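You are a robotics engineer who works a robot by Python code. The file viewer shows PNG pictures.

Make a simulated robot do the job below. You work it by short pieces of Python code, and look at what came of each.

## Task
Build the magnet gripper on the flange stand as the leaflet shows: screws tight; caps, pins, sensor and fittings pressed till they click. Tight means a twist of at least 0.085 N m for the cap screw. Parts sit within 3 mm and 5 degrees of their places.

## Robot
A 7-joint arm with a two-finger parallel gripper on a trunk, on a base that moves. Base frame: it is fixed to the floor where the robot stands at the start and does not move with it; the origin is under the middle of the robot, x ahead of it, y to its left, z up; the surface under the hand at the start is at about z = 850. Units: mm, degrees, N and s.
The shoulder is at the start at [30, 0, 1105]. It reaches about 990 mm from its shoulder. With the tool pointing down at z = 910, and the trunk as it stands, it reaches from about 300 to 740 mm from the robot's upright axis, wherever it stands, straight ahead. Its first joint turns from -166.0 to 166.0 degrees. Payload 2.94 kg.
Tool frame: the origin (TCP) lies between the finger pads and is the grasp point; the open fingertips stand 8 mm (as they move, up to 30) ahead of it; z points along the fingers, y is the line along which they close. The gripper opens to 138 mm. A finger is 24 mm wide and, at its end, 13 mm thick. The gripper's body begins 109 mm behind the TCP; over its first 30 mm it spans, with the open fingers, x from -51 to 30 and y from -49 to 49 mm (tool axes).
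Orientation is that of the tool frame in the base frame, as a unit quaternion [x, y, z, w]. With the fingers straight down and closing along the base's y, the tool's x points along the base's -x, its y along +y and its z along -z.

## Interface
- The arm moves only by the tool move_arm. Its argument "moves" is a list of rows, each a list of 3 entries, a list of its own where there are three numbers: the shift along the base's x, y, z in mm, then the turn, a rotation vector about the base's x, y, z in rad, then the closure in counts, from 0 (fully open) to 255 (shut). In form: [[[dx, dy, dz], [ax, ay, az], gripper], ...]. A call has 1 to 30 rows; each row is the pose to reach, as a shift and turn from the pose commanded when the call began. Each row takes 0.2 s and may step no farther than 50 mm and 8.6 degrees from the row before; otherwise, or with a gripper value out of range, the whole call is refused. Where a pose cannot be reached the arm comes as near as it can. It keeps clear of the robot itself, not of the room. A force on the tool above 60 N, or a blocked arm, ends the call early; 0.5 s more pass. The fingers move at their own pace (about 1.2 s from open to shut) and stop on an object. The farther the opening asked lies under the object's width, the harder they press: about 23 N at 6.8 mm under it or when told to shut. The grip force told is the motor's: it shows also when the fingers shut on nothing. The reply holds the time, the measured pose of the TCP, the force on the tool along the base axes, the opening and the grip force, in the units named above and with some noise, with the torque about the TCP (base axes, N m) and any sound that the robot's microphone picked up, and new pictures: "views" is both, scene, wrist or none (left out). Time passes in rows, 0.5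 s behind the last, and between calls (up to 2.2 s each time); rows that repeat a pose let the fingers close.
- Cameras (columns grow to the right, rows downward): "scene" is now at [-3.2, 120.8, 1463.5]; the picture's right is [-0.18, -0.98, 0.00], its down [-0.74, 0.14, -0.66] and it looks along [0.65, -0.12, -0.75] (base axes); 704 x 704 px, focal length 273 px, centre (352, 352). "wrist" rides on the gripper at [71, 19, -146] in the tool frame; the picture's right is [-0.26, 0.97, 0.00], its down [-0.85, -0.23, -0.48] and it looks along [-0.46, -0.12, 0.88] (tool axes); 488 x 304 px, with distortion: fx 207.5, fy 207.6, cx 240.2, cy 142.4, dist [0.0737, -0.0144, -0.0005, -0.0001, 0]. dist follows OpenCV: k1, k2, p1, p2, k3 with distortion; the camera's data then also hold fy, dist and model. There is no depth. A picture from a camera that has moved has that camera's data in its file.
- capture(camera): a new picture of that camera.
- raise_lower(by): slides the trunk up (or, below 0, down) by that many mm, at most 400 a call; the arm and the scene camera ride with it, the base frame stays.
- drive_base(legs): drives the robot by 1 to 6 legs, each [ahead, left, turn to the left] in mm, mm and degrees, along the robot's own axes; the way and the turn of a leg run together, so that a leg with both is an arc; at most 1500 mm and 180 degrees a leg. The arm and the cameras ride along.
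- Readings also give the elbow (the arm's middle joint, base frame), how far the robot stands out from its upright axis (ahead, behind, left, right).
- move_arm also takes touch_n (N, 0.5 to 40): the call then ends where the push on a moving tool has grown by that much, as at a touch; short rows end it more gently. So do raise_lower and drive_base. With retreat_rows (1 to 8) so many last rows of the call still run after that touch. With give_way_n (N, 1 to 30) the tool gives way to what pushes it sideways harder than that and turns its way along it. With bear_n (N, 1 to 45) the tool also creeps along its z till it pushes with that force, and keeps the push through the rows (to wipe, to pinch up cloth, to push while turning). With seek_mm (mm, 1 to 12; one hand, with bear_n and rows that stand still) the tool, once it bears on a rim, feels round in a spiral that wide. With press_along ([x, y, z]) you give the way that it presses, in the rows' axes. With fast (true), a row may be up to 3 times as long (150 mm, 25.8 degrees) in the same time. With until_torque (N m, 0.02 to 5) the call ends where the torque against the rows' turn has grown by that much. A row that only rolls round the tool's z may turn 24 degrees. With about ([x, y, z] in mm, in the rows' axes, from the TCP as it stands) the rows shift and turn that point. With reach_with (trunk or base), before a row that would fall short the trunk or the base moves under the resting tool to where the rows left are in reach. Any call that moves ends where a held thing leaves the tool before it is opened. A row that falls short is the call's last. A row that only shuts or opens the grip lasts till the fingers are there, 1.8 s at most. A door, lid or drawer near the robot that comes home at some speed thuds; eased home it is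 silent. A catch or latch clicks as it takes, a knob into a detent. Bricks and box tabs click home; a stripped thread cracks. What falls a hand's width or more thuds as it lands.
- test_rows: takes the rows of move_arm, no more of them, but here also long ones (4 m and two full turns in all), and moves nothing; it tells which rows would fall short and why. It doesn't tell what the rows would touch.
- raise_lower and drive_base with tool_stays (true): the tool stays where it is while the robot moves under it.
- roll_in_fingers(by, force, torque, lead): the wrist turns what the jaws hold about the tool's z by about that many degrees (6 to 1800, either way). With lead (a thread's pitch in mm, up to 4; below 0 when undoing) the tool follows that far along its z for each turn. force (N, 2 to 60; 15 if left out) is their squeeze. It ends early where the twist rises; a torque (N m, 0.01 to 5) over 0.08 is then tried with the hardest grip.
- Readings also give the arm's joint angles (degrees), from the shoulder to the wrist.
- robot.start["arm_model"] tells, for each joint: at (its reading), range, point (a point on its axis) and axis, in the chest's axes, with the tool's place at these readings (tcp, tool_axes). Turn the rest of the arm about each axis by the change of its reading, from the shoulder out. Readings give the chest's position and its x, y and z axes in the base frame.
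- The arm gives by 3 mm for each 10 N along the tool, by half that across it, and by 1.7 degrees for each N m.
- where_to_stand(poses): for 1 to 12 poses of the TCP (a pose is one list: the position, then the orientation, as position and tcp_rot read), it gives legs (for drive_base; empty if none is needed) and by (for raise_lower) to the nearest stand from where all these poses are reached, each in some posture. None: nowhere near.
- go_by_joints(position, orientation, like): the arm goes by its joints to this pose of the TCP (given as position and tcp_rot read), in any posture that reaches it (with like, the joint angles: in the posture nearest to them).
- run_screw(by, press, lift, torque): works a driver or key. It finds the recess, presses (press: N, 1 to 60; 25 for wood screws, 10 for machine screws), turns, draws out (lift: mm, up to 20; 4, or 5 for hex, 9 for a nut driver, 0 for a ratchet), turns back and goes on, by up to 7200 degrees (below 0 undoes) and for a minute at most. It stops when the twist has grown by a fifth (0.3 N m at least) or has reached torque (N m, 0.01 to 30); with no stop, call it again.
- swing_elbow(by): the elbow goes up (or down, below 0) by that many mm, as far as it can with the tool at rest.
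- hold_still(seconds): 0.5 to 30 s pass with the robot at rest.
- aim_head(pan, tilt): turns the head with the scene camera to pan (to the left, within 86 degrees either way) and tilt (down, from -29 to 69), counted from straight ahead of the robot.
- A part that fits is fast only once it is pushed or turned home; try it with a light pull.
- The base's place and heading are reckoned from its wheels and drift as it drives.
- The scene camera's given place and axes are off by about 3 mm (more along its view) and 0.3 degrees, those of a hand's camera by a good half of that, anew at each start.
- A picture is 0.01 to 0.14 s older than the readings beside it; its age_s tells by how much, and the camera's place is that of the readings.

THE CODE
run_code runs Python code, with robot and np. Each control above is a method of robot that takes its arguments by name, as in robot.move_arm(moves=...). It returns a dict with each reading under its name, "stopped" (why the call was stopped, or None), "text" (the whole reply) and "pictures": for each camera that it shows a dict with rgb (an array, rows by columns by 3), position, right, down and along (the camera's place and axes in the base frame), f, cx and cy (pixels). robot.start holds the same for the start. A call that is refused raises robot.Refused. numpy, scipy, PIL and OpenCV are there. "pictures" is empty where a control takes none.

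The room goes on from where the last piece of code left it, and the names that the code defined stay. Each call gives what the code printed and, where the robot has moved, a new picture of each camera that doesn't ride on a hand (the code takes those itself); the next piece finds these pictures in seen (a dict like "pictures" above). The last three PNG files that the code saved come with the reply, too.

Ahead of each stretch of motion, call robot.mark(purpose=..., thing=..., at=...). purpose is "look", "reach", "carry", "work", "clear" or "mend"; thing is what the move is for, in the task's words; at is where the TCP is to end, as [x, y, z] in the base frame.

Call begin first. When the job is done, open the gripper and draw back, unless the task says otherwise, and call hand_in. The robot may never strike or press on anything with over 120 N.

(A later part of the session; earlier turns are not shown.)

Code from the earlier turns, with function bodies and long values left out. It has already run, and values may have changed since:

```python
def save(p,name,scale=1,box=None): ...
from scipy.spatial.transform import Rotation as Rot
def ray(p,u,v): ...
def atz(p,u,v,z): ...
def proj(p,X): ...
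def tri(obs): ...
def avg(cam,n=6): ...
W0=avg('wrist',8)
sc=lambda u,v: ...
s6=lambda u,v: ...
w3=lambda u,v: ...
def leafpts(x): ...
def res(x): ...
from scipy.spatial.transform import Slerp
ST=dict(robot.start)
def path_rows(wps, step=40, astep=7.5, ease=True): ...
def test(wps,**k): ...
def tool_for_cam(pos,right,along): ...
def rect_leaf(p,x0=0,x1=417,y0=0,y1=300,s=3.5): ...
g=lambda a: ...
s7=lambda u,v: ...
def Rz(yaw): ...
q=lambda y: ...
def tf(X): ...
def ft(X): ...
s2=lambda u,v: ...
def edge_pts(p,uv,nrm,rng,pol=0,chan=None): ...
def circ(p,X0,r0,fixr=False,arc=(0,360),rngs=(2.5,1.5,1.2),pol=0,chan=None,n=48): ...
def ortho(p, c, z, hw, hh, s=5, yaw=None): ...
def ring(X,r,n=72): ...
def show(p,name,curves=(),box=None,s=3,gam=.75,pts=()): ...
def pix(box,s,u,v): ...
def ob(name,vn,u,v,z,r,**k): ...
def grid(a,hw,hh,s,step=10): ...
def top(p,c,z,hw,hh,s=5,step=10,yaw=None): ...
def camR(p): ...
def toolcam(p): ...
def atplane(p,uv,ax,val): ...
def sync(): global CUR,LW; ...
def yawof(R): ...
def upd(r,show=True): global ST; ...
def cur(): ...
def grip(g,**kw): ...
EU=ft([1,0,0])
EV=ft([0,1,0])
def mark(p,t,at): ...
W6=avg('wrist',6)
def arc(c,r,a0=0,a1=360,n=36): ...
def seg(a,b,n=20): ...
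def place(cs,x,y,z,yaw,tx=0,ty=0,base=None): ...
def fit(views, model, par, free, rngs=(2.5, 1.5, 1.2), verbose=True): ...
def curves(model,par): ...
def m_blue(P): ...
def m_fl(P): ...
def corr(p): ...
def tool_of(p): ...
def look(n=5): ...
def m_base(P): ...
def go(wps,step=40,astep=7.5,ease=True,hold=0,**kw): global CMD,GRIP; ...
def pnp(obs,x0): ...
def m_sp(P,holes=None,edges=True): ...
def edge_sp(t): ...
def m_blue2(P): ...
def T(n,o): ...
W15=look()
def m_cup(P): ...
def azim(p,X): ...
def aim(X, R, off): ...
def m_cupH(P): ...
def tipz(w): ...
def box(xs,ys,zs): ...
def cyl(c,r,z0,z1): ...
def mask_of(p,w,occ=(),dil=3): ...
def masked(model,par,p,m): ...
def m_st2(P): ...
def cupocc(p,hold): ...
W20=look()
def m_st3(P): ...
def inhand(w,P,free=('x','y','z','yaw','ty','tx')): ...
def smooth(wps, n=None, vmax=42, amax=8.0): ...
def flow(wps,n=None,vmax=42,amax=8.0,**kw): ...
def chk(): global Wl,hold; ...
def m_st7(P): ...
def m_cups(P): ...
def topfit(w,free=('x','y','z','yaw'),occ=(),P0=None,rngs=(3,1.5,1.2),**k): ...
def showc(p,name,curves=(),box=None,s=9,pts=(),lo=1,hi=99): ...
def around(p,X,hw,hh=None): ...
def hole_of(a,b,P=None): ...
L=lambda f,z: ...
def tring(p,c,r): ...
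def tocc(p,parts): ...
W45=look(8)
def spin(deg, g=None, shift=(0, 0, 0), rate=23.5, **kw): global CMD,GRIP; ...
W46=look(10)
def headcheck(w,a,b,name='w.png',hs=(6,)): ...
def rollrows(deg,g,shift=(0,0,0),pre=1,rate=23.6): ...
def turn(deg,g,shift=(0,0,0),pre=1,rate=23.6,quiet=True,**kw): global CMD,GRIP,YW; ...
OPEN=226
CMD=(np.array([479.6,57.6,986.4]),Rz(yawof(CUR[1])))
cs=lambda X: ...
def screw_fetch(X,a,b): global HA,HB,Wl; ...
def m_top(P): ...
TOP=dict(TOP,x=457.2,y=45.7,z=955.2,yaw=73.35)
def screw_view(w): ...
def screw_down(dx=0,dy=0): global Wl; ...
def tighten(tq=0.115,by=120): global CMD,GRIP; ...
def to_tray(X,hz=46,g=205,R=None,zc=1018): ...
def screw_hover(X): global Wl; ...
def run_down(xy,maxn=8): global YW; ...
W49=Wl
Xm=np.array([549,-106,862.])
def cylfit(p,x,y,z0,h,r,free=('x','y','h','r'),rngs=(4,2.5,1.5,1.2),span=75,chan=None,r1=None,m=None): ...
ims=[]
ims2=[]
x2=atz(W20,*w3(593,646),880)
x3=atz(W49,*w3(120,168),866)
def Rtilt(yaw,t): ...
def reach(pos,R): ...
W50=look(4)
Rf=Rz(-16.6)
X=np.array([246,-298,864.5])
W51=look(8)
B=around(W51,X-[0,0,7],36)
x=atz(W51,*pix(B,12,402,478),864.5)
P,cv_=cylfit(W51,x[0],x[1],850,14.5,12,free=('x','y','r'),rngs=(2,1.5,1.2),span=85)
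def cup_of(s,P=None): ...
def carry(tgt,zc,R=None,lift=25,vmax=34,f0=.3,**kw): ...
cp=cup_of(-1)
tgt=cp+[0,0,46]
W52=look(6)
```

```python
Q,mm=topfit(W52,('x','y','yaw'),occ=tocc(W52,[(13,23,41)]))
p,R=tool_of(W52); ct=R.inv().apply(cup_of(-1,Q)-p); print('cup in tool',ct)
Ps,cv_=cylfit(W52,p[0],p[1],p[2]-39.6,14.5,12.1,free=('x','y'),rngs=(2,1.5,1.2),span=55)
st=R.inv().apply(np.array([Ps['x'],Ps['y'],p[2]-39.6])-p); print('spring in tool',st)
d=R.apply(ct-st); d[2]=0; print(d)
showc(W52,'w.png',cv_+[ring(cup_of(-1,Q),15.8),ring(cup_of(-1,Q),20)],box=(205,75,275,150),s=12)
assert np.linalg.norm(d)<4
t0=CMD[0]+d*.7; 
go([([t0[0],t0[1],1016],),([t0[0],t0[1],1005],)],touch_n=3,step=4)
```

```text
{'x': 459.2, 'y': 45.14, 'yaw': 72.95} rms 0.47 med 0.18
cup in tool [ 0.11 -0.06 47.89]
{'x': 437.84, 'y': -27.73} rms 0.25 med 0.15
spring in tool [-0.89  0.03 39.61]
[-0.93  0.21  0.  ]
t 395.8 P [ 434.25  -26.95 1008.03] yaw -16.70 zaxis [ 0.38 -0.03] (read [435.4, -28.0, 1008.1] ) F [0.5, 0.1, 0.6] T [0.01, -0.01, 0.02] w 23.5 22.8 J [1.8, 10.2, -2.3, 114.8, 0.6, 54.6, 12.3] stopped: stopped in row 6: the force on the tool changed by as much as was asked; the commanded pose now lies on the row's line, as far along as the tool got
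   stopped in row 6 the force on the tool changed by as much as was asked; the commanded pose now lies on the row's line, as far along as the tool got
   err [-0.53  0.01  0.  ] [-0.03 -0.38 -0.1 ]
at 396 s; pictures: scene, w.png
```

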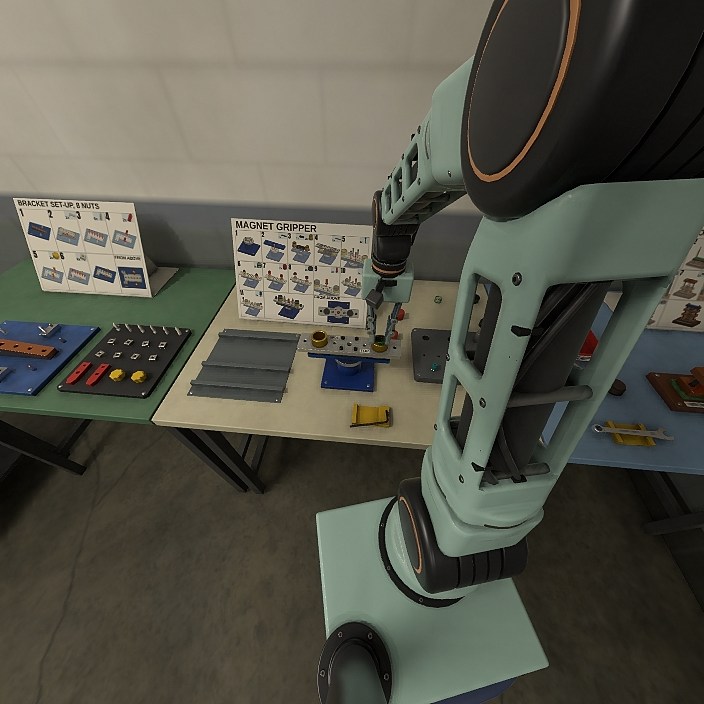

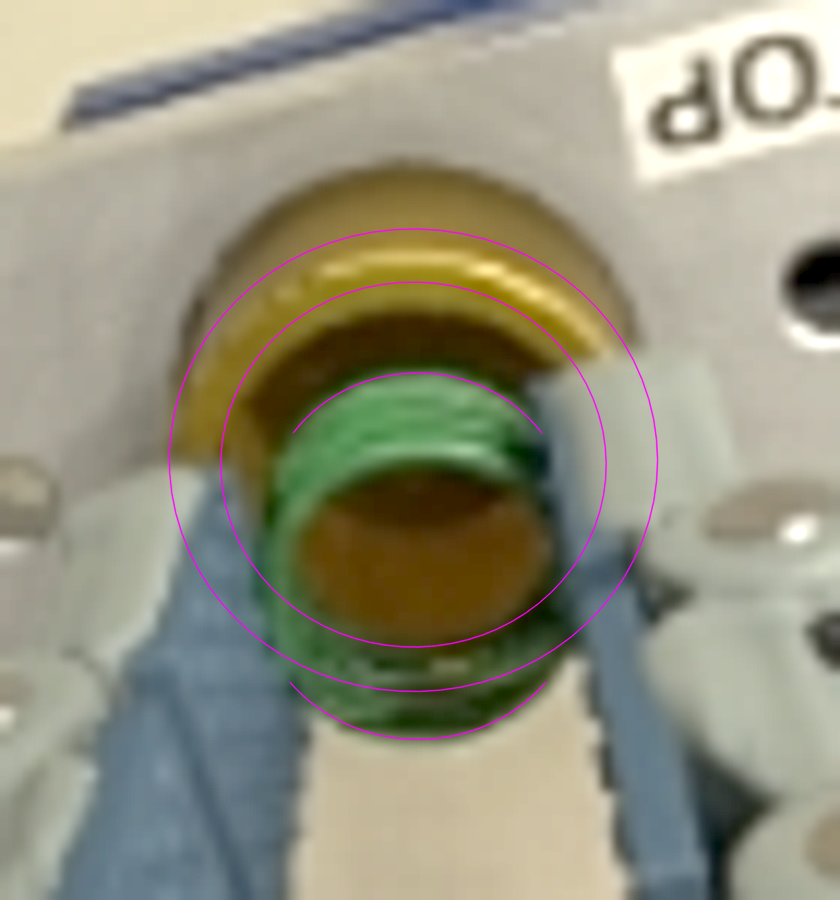

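```python
W53=look(6); p,R=tool_of(W53)
RIM=977.2
def rimfit(w,c0,span=50,ri=15.6,base=True):
    a=azim(w,c0)+180
    def mod(P):
        cs=[arc((0,0,0),ri,a-span,a+span,30)]
        if base: cs+=[arc((0,0,TOP['z']-RIM),20.2,a-span-10,a+span+10,30)]
        return place(cs,P['x'],P['y'],P['z'],0)
    P=fit(w,mod,dict(x=c0[0],y=c0[1],z=RIM),['x','y'],rngs=(2.5,1.5,1.2)); return np.array([P['x'],P['y'],RIM]),curves(mod,P)
c1,cv1=rimfit(W52,[437.5,-27.5]); c2,cv2_=rimfit(W53,[436.5,-27.5],span=40)
print('cup in tool',R.inv().apply(c2-p))
a=showc(W52,None,cv1,box=(205,75,275,150),s=10); b=showc(W53,None,cv2_,box=(205,75,275,150),s=10); save(np.hstack([a,b]),'w.png')
```

```text
{'x': 437.66, 'y': -27.88} rms 0.56 med 0.50
{'x': 436.43, 'y': -28.07} rms 0.60 med 0.56
cup in tool [-2.21 -0.49 30.85]
at 396 s; pictures: w.png
```

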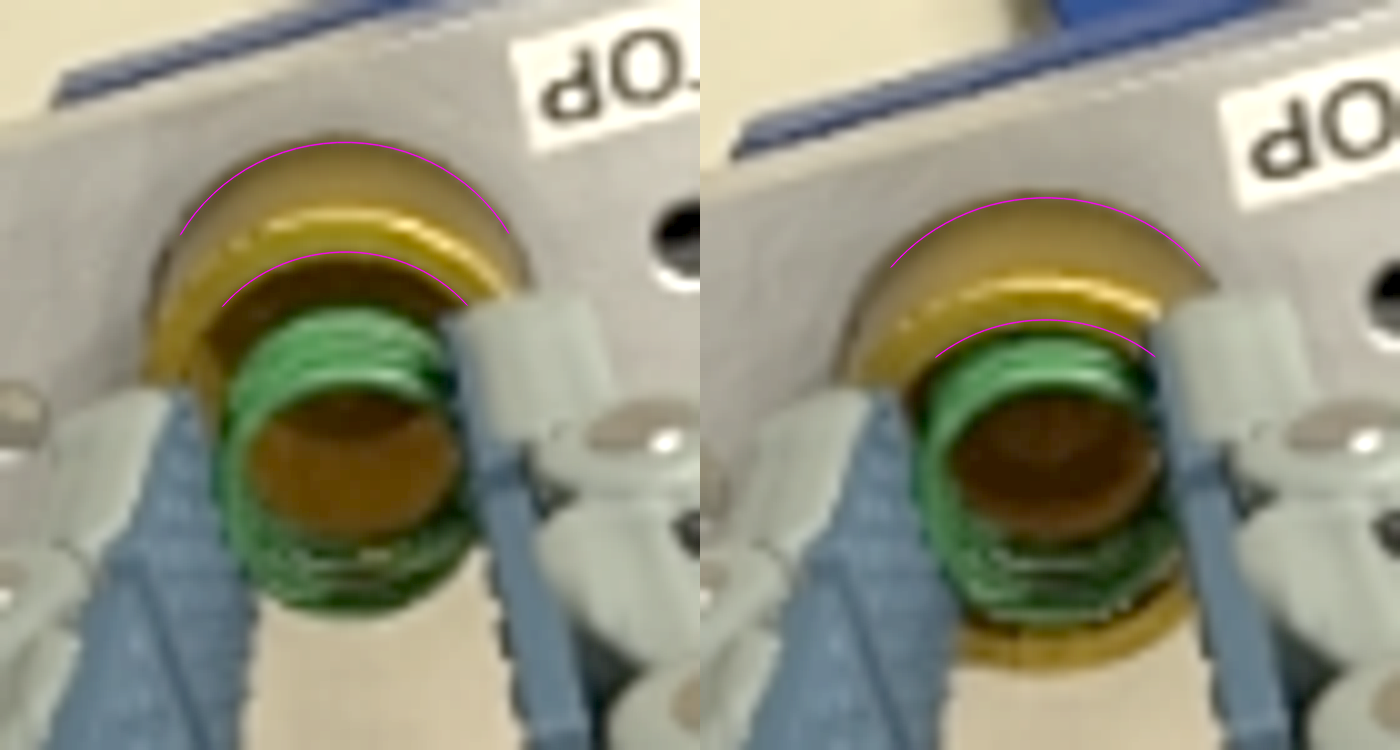

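```python
t0=CMD[0]+Rf.apply([-1.0,-.4,0])+[0,0,.6]
go([(t0,None,255),(t0,None,255),(t0,None,195)],hold=1,ease=False)
W54=look(5)
showc(W54,'w.png',box=(195,70,285,160),s=10)
```

```text
t 396.8 P [ 436.2   -27.83 1008.99] yaw -16.64 zaxis [0.27 0.16] (read [437.4, -27.9, 1007.5] ) F [-0.6, 0.7, 1.6] T [0.0, 0.0, -0.01] w 32.4 0.1 J [2.0, 10.5, -2.3, 114.3, 0.6, 54.9, 12.0] stopped: None
   mean force [-0.19, 0.3, 0.71]
   err [ 0.58 -0.19  0.35] [ 0.16 -0.27 -0.04]
at 397 s; pictures: scene, w.png
```

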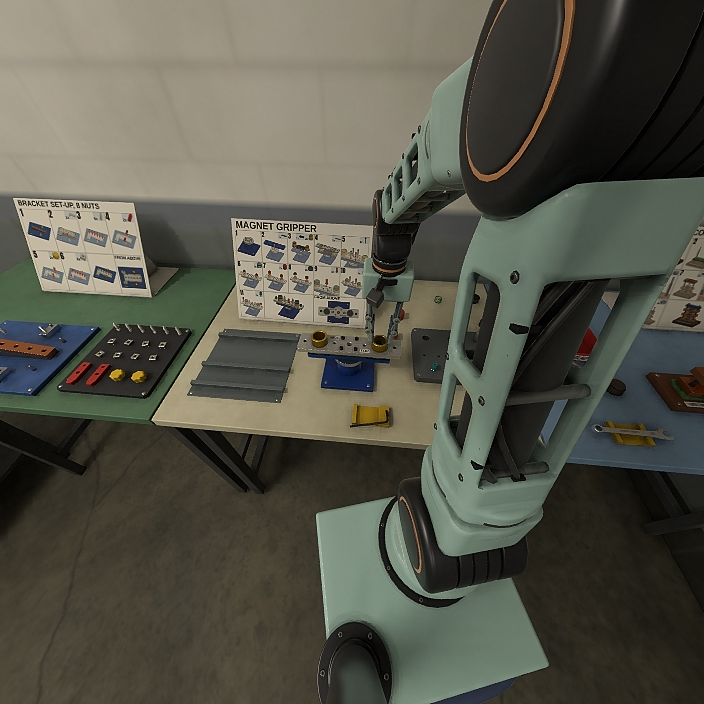

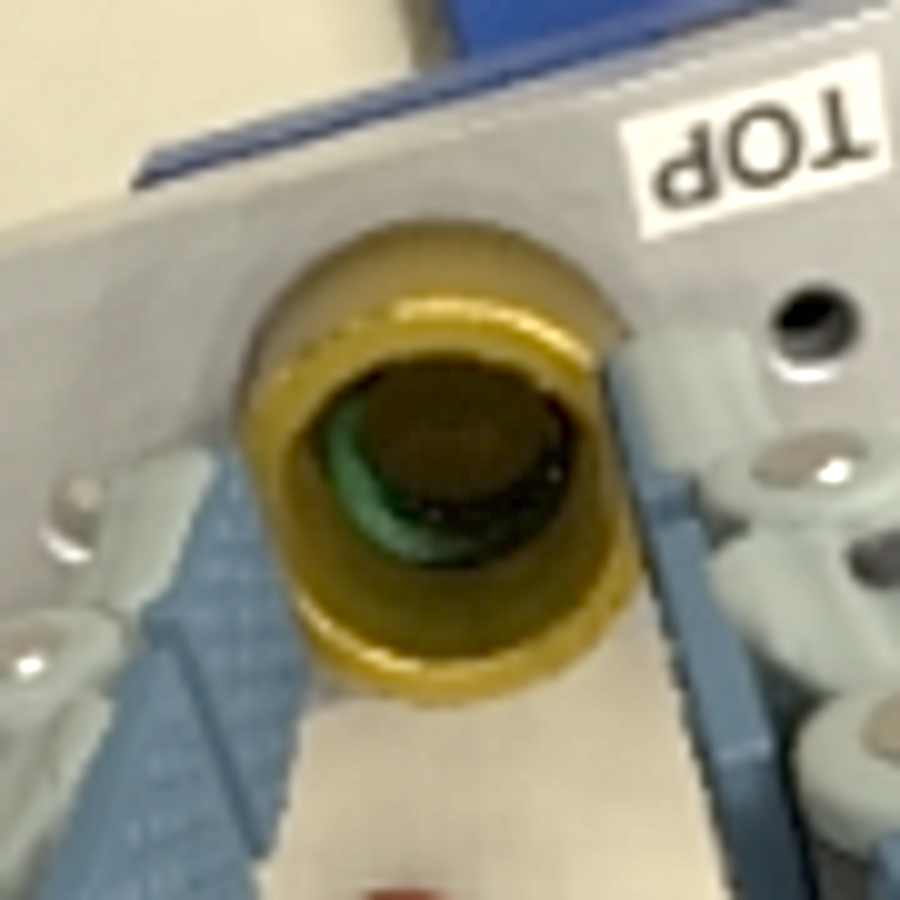

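```python
Rt=Rtilt(-24,12); X=np.array([699,-319,864.5]); zt=Rt.apply([0,0,1])
mark('clear','spring',CMD[0]+[0,0,20])
hov=X-zt*24+[0,0,32]
mark('reach','spring',X-zt*24)
c=CMD[0].copy(); L=lambda f,z:np.r_[(c+(hov-c)*f)[:2],z]; sl=Slerp([0,1],Rot.concatenate([CMD[1],Rt]))
wps=[(L(0,1020),),(L(.15,1028),sl(.2),176),(L(.55,1000),sl(.75),176),(L(.93,945),Rt),(hov,Rt)]
print(robot.test_rows(moves=path_rows(smooth(wps),49.9,8.55,False))['text'])
flow(wps)
W55=look(8)
P,cv_=cylfit(W55,X[0],X[1],850,14.5,12.1,free=('x','y'),rngs=(4,2,1.5,1.2),span=85)
showc(W55,'w.png',cv_,box=around(W55,X-[0,0,7],36),s=12,lo=.5)
```

```text
every row is in reach
t 399.9 P [ 696.23 -316.33  920.55] yaw -23.87 zaxis [11.12 -4.88] (read [694.9, -317.8, 920.3] ) F [-0.2, 0.1, 0.4] T [0.0, 0.0, -0.04] w 42.3 0.0 J [23.5, 61.8, -6.1, 43.5, 6.7, 62.9, -4.4] stopped: None
   err [1.79 0.64 0.57] [-0.06 -0.23  0.14]
{'x': 703.07, 'y': -318.63} rms 0.32 med 0.15
at 400 s; pictures: scene, w.png
```

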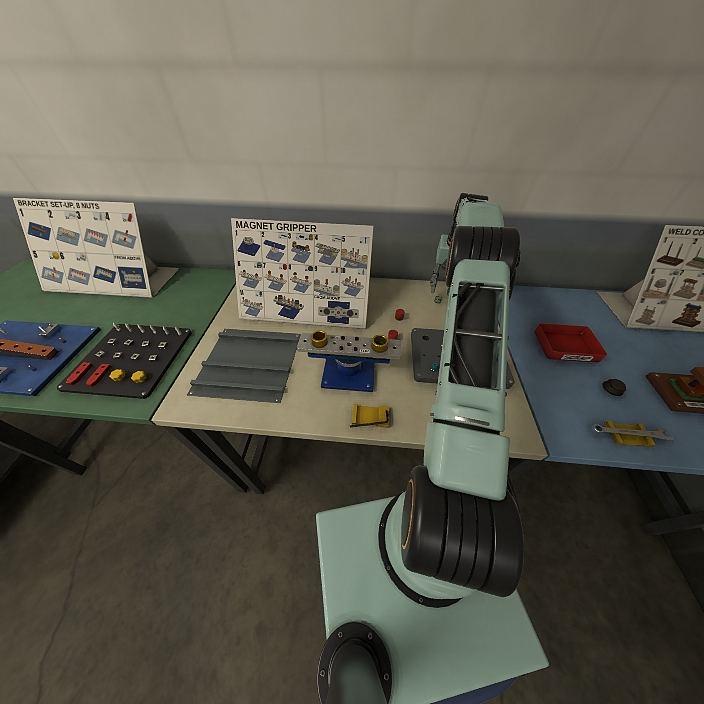

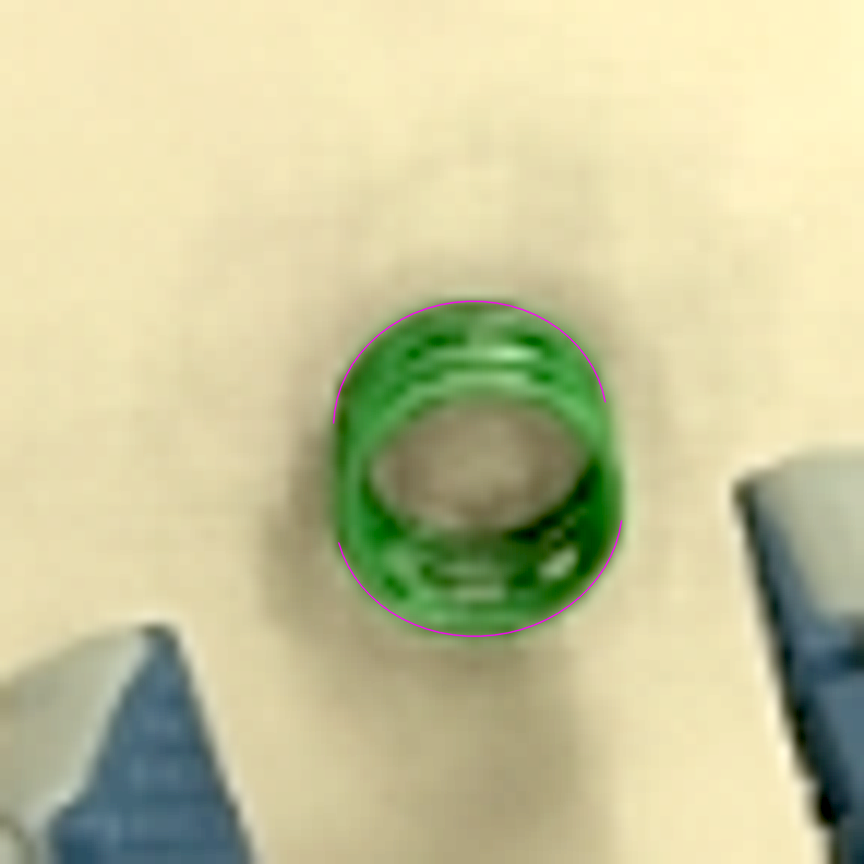

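```python
X=np.array([P['x']-.7,P['y']-.3,864.5])
flow([(X-zt*24,)],n=5)
grip(255); assert 20<ST['width']<27
W56=look(4); p,R=tool_of(W56)
Ps,cv_=cylfit(W56,X[0],X[1],850,14.5,12.1,free=('x','y'),rngs=(3,1.5,1.2),span=55)
hs=R.inv().apply(np.array([Ps['x'],Ps['y'],864.5])-p); print(hs)
Rt2=Rtilt(-16.6,12)
cp=cup_of(1); cp[2]=RIM; tgt=cp+[0,0,22]-Rt2.apply(hs)
mark('carry','spring',tgt-[0,0,12])
carry(tgt,1040,Rt2,f0=.35,vmax=38)
W57=look(6); p,R=tool_of(W57)
def rimfit(w,c0,span=50):
    a=azim(w,c0)+180
    def mod(P): return place([arc((0,0,0),15.1,a-span,a+span,30),arc((0,0,TOP['z']-RIM),20.7,a-span-10,a+span+10,30)],P['x'],P['y'],P['z'],0)
    P=fit(w,mod,dict(x=c0[0],y=c0[1],z=RIM),['x','y'],rngs=(3,1.5,1.2)); return np.array([P['x'],P['y'],RIM]),curves(mod,P)
c2,cv1=rimfit(W57,cp); s=p+R.apply(hs)
Ps,cv_=cylfit(W57,s[0],s[1],s[2]-14.5,14.5,12.1,free=('x','y'),rngs=(2,1.5,1.2),span=55)
d=c2-[Ps['x'],Ps['y'],RIM]; print(d,s)
showc(W57,'w.png',cv_+cv1,box=(195,70,285,160),s=10)
```

```text
t 401.3 P [ 698.04 -317.56  888.5 ] yaw -23.74 zaxis [10.99 -4.82] (read [698.5, -317.6, 886.1] ) F [0.7, -0.5, 0.9] T [-0.02, -0.01, -0.01] w 42.3 0.1 J [23.5, 64.6, -6.0, 43.5, 6.8, 60.1, -4.4] stopped: None
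   err [ 0.23 -0.66  0.52] [-0.03 -0.09  0.27]
t 402.1 P [ 698.07 -317.58  888.53] yaw -23.74 zaxis [11.01 -4.83] (read [698.5, -317.6, 886.2] ) F [-0.2, 0.9, 0.0] T [-0.01, -0.01, 0.01] w 23.5 23.0 J [23.5, 64.6, -6.0, 43.5, 6.8, 60.1, -4.4] stopped: None
   mean force [-0.04, -0.19, 0.23]
   err [ 0.26 -0.68  0.55] [-0.03 -0.11  0.26]
{'x': 701.77, 'y': -318.88} rms 0.38 med 0.18
[ 1.22  0.29 24.31]
t 406.0 P [ 475.08  117.65 1022.75] yaw -16.85 zaxis [11.66 -3.21] (read [475.5, 117.8, 1022.3] ) F [-0.1, -0.4, -1.1] T [-0.03, -0.04, 0.03] w 23.3 23.1 J [-18.9, 10.8, -0.1, 112.6, -9.4, 46.9, 41.6] stopped: None
   err [-0.12 -1.69 -0.48] [ 0.23 -0.25 -0.18]
{'x': 479.51, 'y': 117.25} rms 0.14 med 0.10
{'x': 478.96, 'y': 116.86} rms 0.30 med 0.27
[0.55 0.39 0.  ] [478.96 116.91 998.73]
at 406 s; pictures: scene, w.png
```

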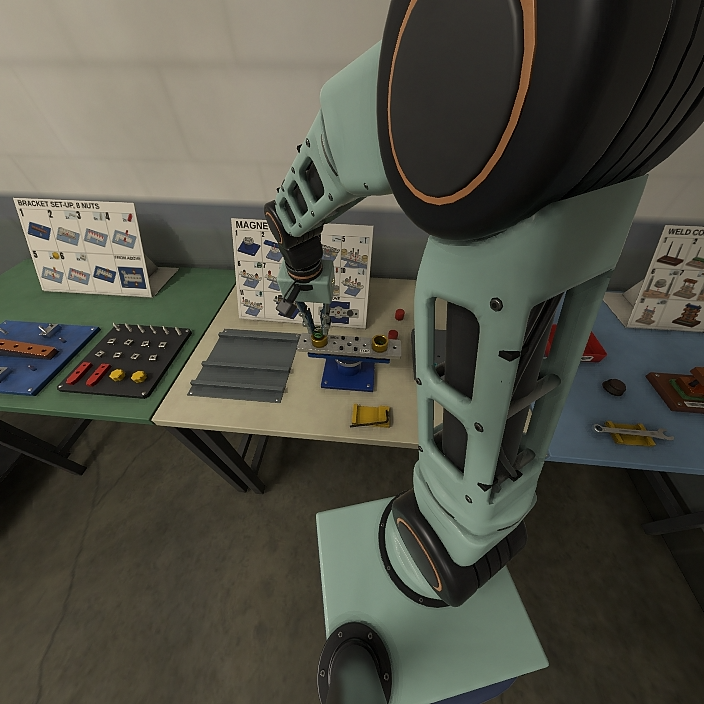

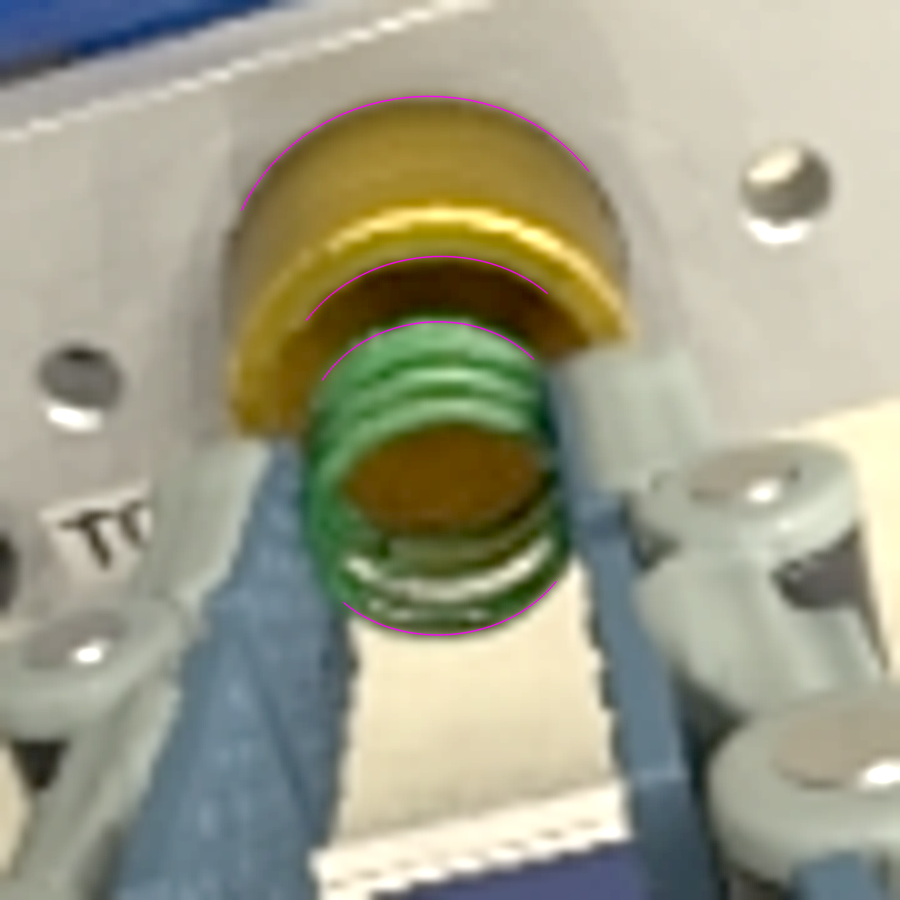

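```python
t0=CMD[0]+[.4,-.4,0]
go([([t0[0],t0[1],1018],),([t0[0],t0[1],1010.8],)],touch_n=3,step=4)
W58=look(4); p,R=tool_of(W58); s=p+R.apply(hs); c2,cv1=rimfit(W58,cp,span=40); print(c2-s)
assert np.linalg.norm((c2-s)[:2])<2.2 and s[2]<989
grip(195)
W59=look(5)
showc(W59,'w.png',box=(195,70,285,160),s=10)
```

```text
t 407.3 P [ 476.3   118.72 1010.8 ] yaw -16.89 zaxis [11.67 -3.12] (read [476.6, 118.7, 1010.8] ) F [-0.5, 0.0, 0.1] T [0.01, -0.01, 0.0] w 23.3 23.0 J [-18.9, 11.7, -0.1, 113.4, -9.5, 45.2, 41.8] stopped: None
   err [ 0.7  -0.21  0.  ] [ 0.33 -0.27 -0.21]
{'x': 479.73, 'y': 117.01} rms 0.41 med 0.24
[-0.46 -1.02 -9.58]
t 407.8 P [ 475.63  117.75 1010.38] yaw -16.82 zaxis [11.63 -3.18] (read [476.6, 118.8, 1010.3] ) F [0.2, -0.1, 0.5] T [-0.02, -0.02, -0.01] w 32.2 0.0 J [-18.9, 11.7, -0.1, 113.4, -9.6, 45.0, 41.9] stopped: None
   mean force [-0.26, 0.26, 0.55]
   err [ 0.03 -1.19 -0.42] [ 0.26 -0.22 -0.16]
at 408 s; pictures: scene, w.png
```

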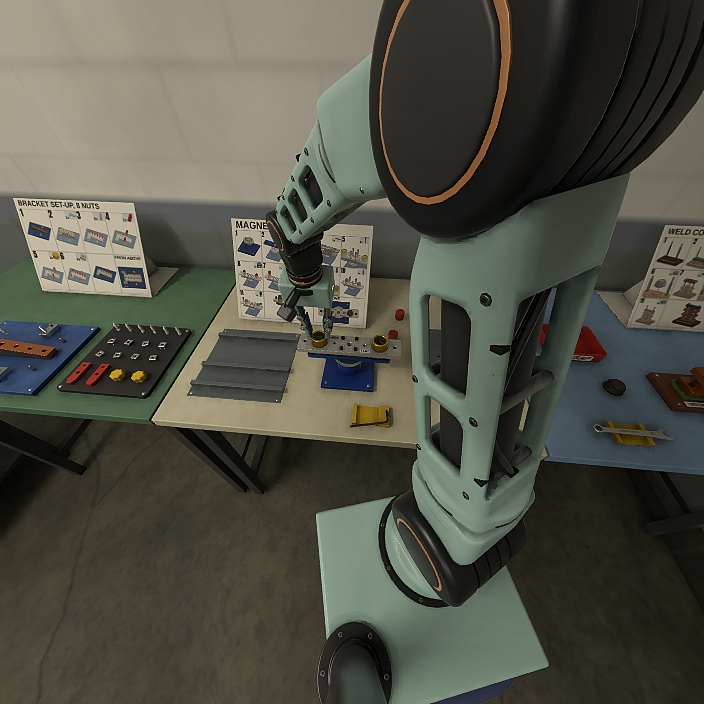

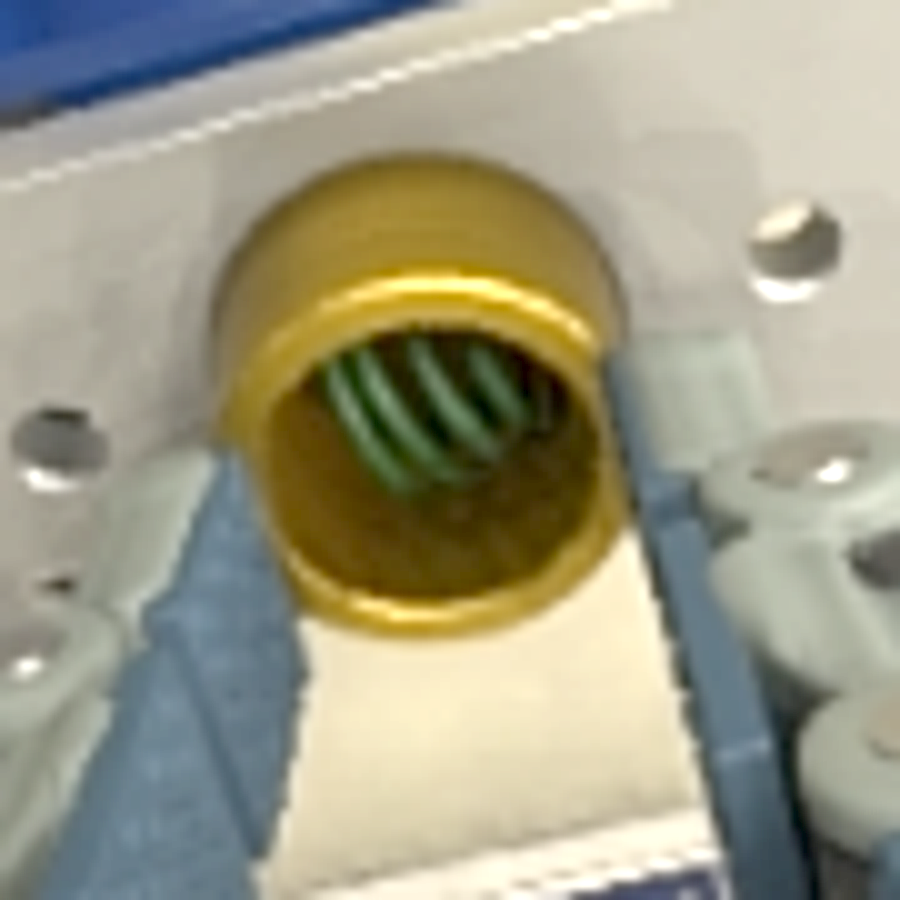

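```python
CL=np.array([479.3,117.6,RIM])
tg=CL+62*EU-15*EV; tg[2]=1015
mark('mend','spring',tg)
flow([(CMD[0]+[0,0,9],),(tg,Rf)],n=8)
W60=look(10)
B=around(W60,CL-[0,0,10],36,30); B=(B[0],max(B[1],0),B[2],B[3]); print(B)
showc(W60,'w.png',box=B,s=14,hi=90)
show(W60,'w0.png',s=3)
```

```text
t 409.8 P [ 534.96   86.21 1016.65] yaw -16.73 zaxis [0.47 0.25] (read [534.3, 85.5, 1016.4] ) F [-0.7, -0.4, -0.2] T [0.02, -0.02, 0.03] w 32.2 0.1 J [-9.6, 24.9, -0.1, 92.2, 0.2, 62.5, 26.1] stopped: None
   err [0.44 0.55 1.65] [ 0.25 -0.47 -0.13]
(np.int64(199), np.int64(10), np.int64(271), np.int64(70))
at 410 s; pictures: scene, w.png, w0.png
```

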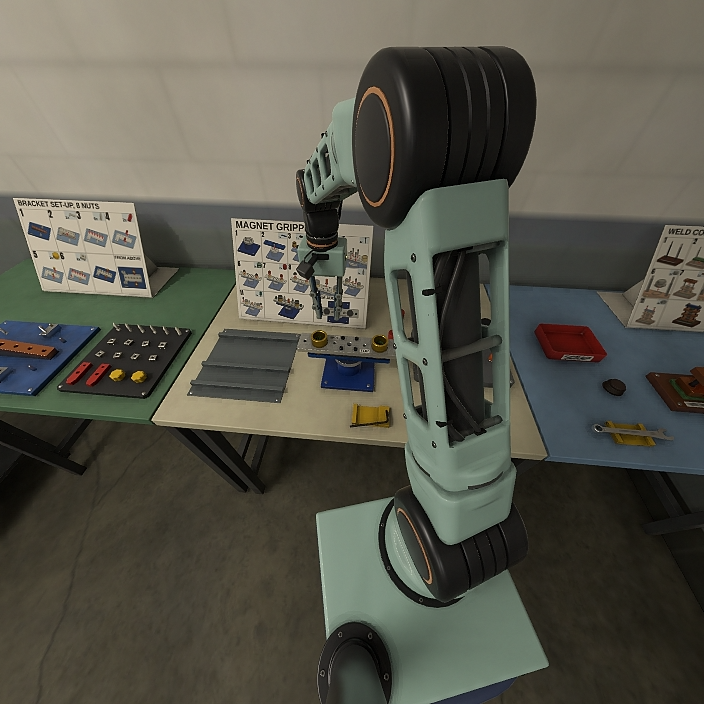

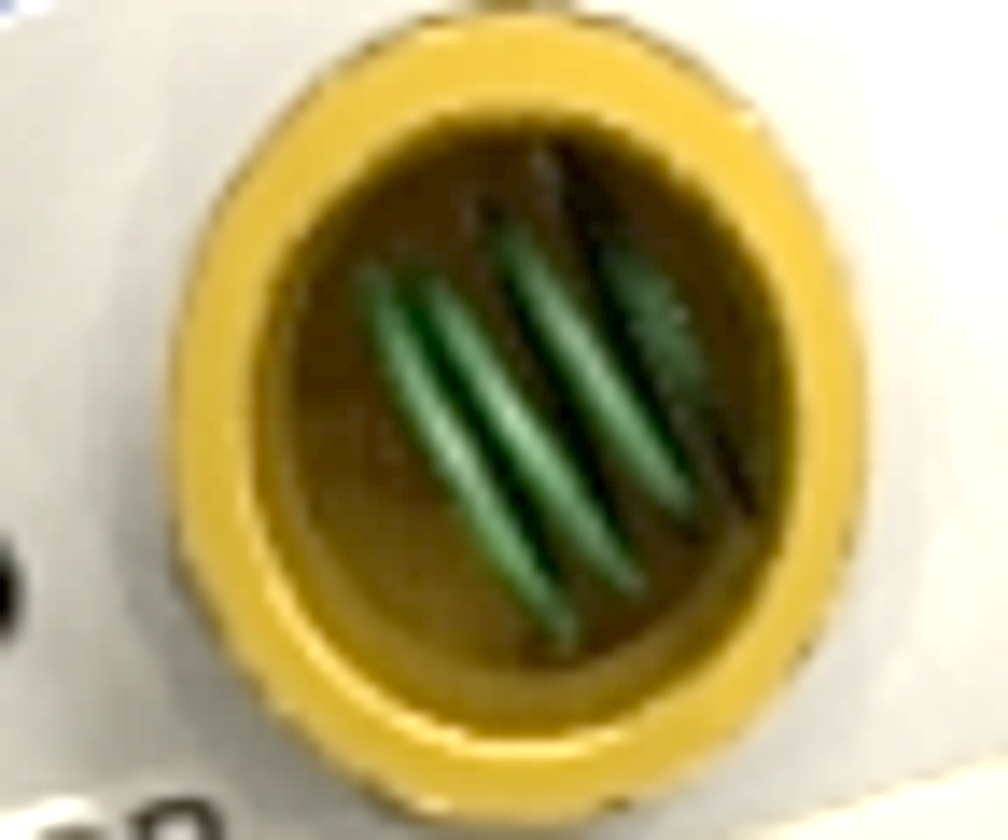

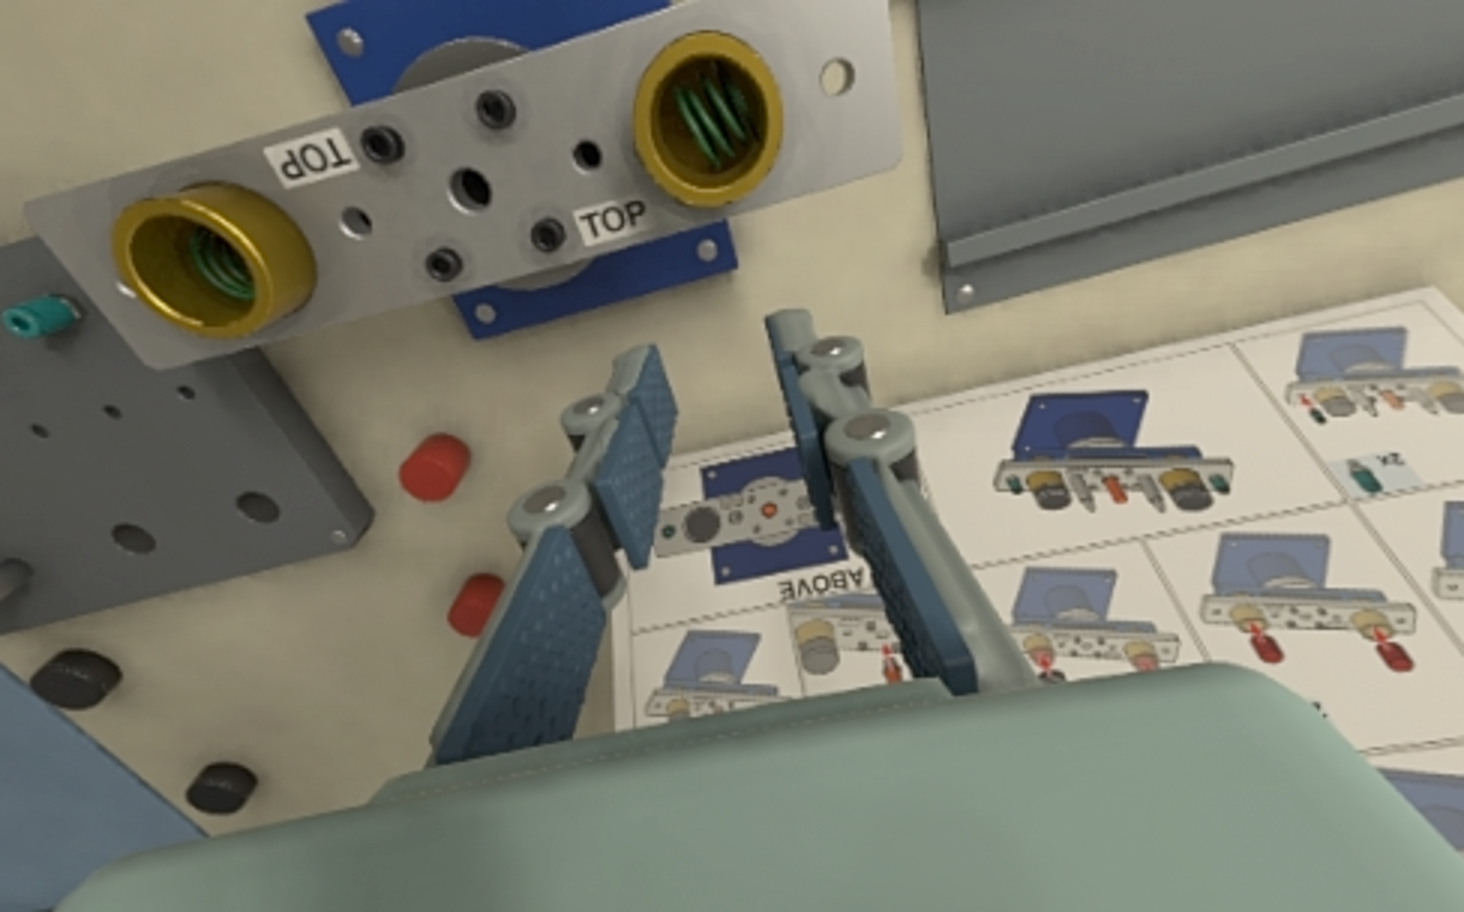

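```python
def m_rim(P): return place([arc((0,0,0),P['ri'],n=48),arc((0,0,0),P['ro'],n=48)],P['x'],P['y'],P['z'],0)
Pr=fit(W60,m_rim,dict(x=479.5,y=117.5,z=RIM,ri=15.2,ro=19.8),['x','y','ri','ro'])
C60=np.array([Pr['x'],Pr['y'],RIM])
g=lambda a:np.clip((a/150.)**.7*255,0,255).astype(np.uint8)
a=grid(g(ortho(W60,C60,966,22,22,16)),22,22,16,5); b=grid(g(ortho(W59,[479.3,116.8],966,22,22,16)),22,22,16,5)
save(np.hstack([a,b]),'w.png')
K=np.array([305,20,870])
a=grid(ortho(W0,K,872,70,55,6),70,55,6,10); b=grid(ortho(W15,K,872,70,55,6),70,55,6,10)
c=grid(ortho(W46,K,872,70,55,6),70,55,6,10); d=grid(ortho(W45,K,872,70,55,6),70,55,6,10)
save(np.vstack([np.hstack([a,b]),np.hstack([c,d])]),'k.png')
```

```text
{'x': 479.9, 'y': 118.13, 'ri': 15.48, 'ro': 19.98} rms 0.28 med 0.17
at 410 s; pictures: w.png, k.png
```

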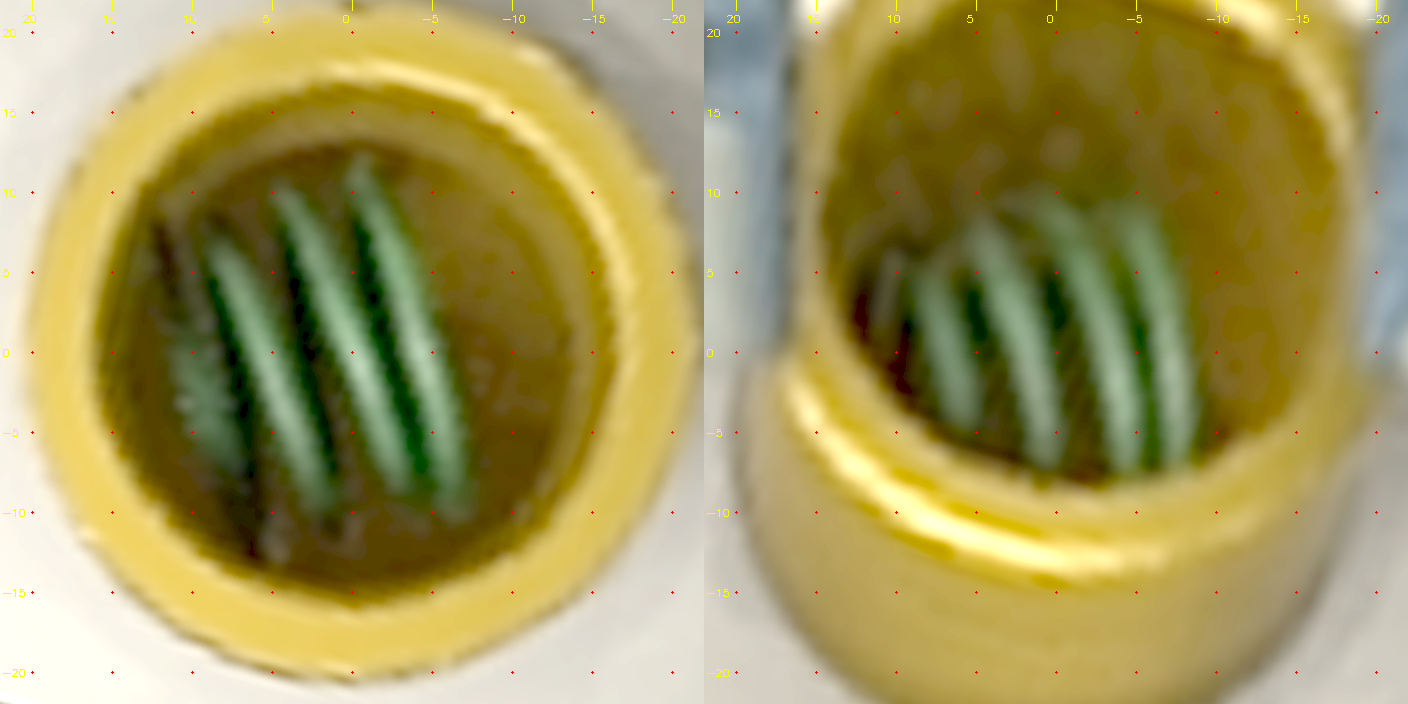

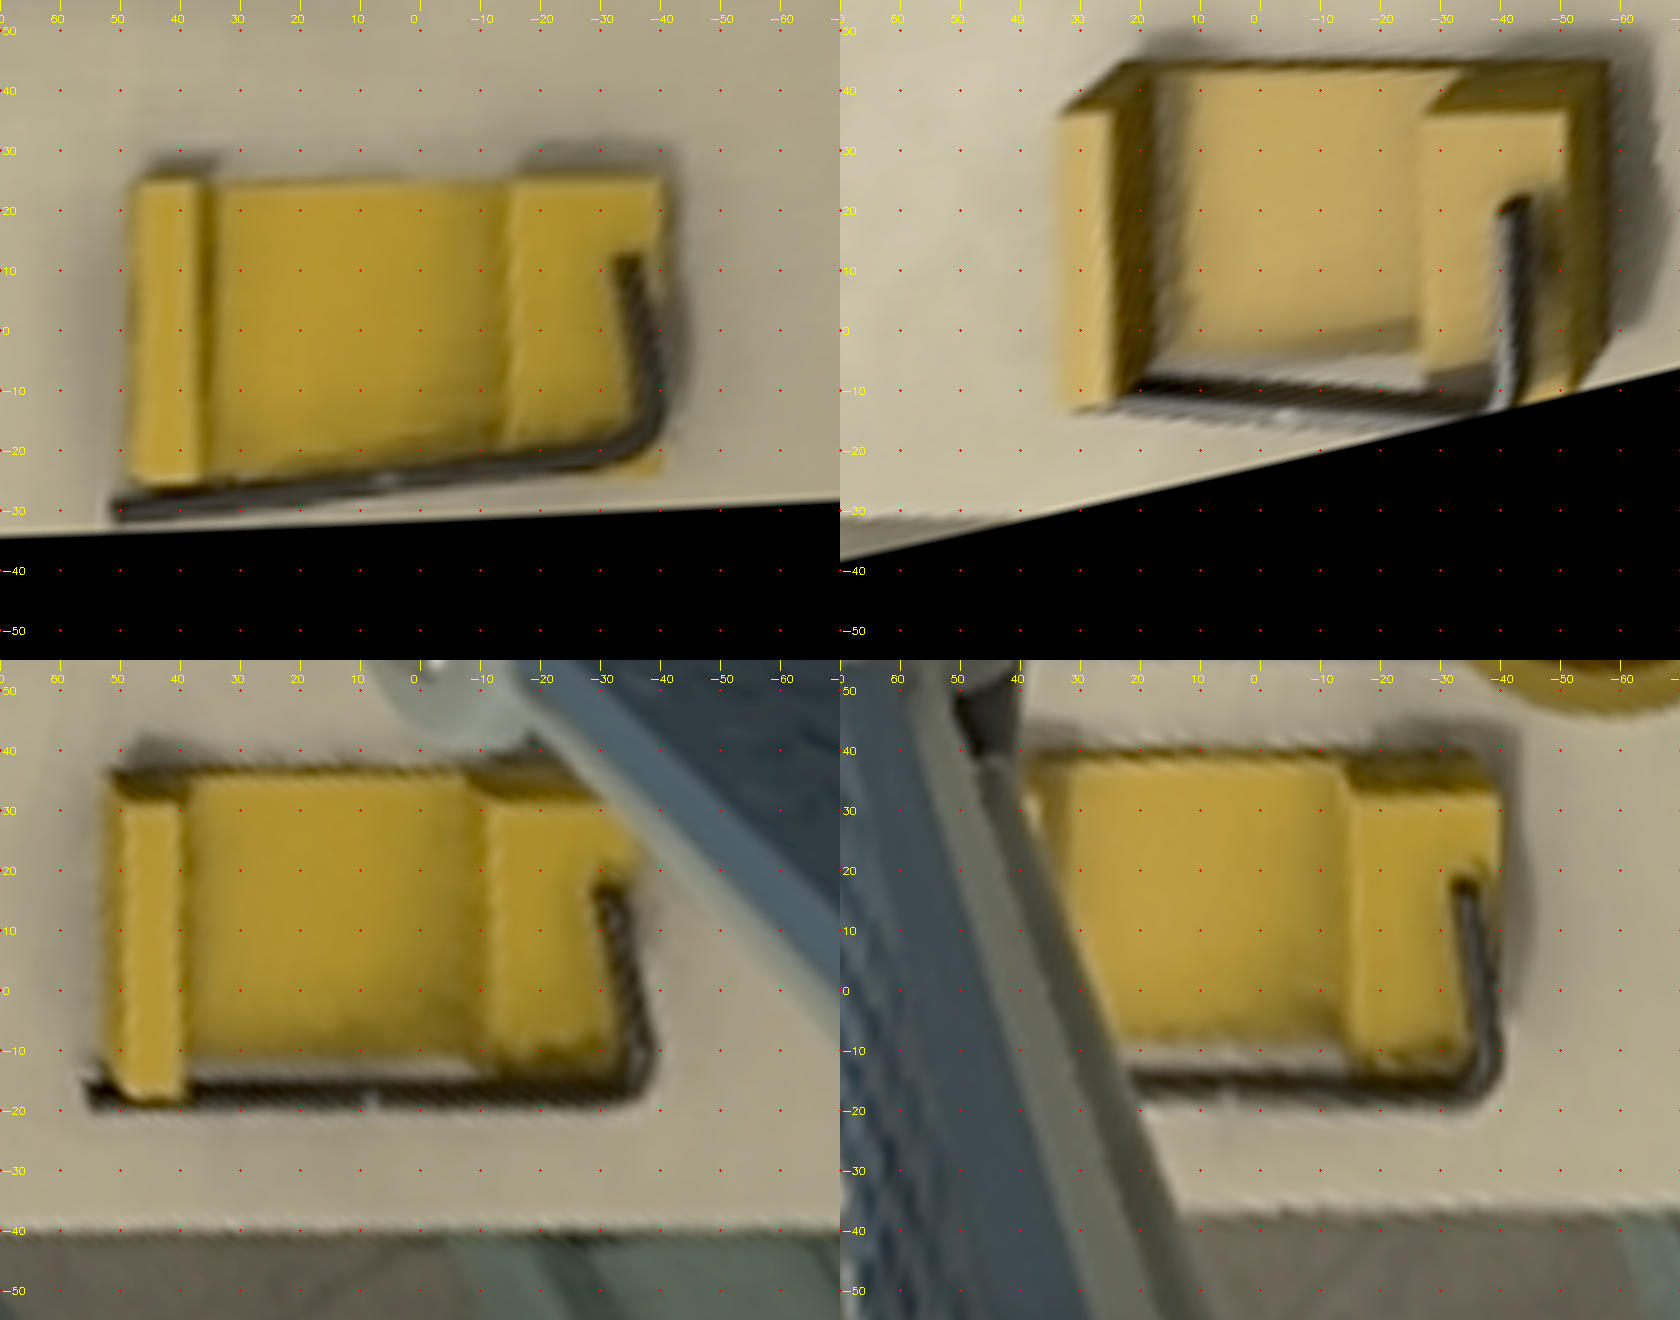

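```python
def opt(p,c,z,v,u): # bench-frame offsets read in a top view -> pixel
    X=np.array([c[0],c[1],z])+v*EV+u*EU; return (p,*proj(p,X)[0])
kf=T('free end',[opt(W0,K,872,51.5,-30),opt(W46,K,872,55.5,-17)])
ks=T('short end',[opt(W0,K,872,-34,12.5),opt(W15,K,872,-42,22),opt(W46,K,872,-31,18),opt(W45,K,872,-34,19)])
km=T('glint',[opt(W0,K,872,5,-25),opt(W15,K,872,-4.5,-13.5),opt(W46,K,872,8,-18),opt(W45,K,872,5,-18)])
kb=T('bend',[opt(W0,K,872,-37,-18),opt(W46,K,872,-36,-15),opt(W45,K,872,-37,-15)])
T('ridge corner',[opt(W0,K,872,-40,25),opt(W15,K,872,-51,36.5),opt(W45,K,872,-39.5,32.5)])
T('ridge corner2',[opt(W0,K,872,-15.5,25),opt(W15,K,872,-27.5,36.5),opt(W45,K,872,-15.5,32.5),opt(W46,K,872,-12,31.5)])
T('ridgeL',[opt(W0,K,872,37,25),opt(W15,K,872,25,36.5),opt(W46,K,872,40,31.5)])
Rk=Rtilt(-16.45-5+90,30)*Rot.from_euler('z',180,degrees=True)
print(Rk.as_matrix(), yawof(Rk))
```

```text
free end [288.3   74.85 852.41] [0.0, 0.0] [-170.68  -20.52  -70.59]
short end [307.43 -18.87 864.14] [0.8, 1.4, 0.1, 0.5] [-125.79 -104.98  -58.86]
glint [282.13  30.03 863.32] [1.1, 1.7, 0.3, 1.0] [-163.9   -65.26  -59.68]
bend [276.8  -11.79 868.42] [0.2, 0.4, 0.2] [-157.17 -106.87  -54.58]
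ridge corner [317.44 -29.18 861.44] [0.7, 1.4, 1.0] [-113.27 -112.04  -61.56]
ridge corner2 [324.36  -5.29 861.28] [0.4, 1.3, 0.9, 0.2] [-113.4   -87.17  -61.72]
ridgeL [340.11  46.47 861.41] [0.9, 1.3, 0.5] [-112.95  -33.06  -61.59]
[[ 0.32  0.93  0.18]
 [ 0.81 -0.37  0.47]
 [ 0.5   0.   -0.87]] -111.44999999999999
at 410 s; pictures: none, as the robot has not moved
```

```python
kb2=np.array([276.6,-12.5,868.3]); ke=(kf-kb2)/np.linalg.norm(kf-kb2); kaz=np.degrees(np.arctan2(ke[1],ke[0])); print(ke,kaz,np.linalg.norm(kf-kb2))
Rk=Rtilt(kaz,30)*Rot.from_euler('z',180,degrees=True); zk=Rk.apply([0,0,1])
KG=kf-ke*48; print(KG)
tgk=KG-zk*30; hov=tgk+[0,0,28]
c=CMD[0].copy(); L=lambda f,z:np.r_[(c+(hov-c)*f)[:2],z]; sl=Slerp([0,1],Rot.concatenate([CMD[1],Rk]))
wps=[(L(.08,1032),sl(.08),212),(L(.5,1032),sl(.5),212),(L(.8,1000),sl(.85)),(L(.98,945),Rk),(hov,Rk)]
print(robot.test_rows(moves=path_rows(smooth(wps+[(tgk,Rk)]),49.9,8.55,False))['text'])
```

```text
[ 0.13  0.98 -0.18] 82.37384944220413 89.55012265917397
[282.03  28.03 860.93]
would fall short: row 13, 14, 15 (row 13: joint 4 at its end (1 is at the shoulder); short by 7.0 mm and 0.0 degrees; the last pose is in reach with the trunk moved by -50.0 mm; with reach_with the robot looks for a place from which the rows are in reach)
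at 410 s; pictures: scene
```

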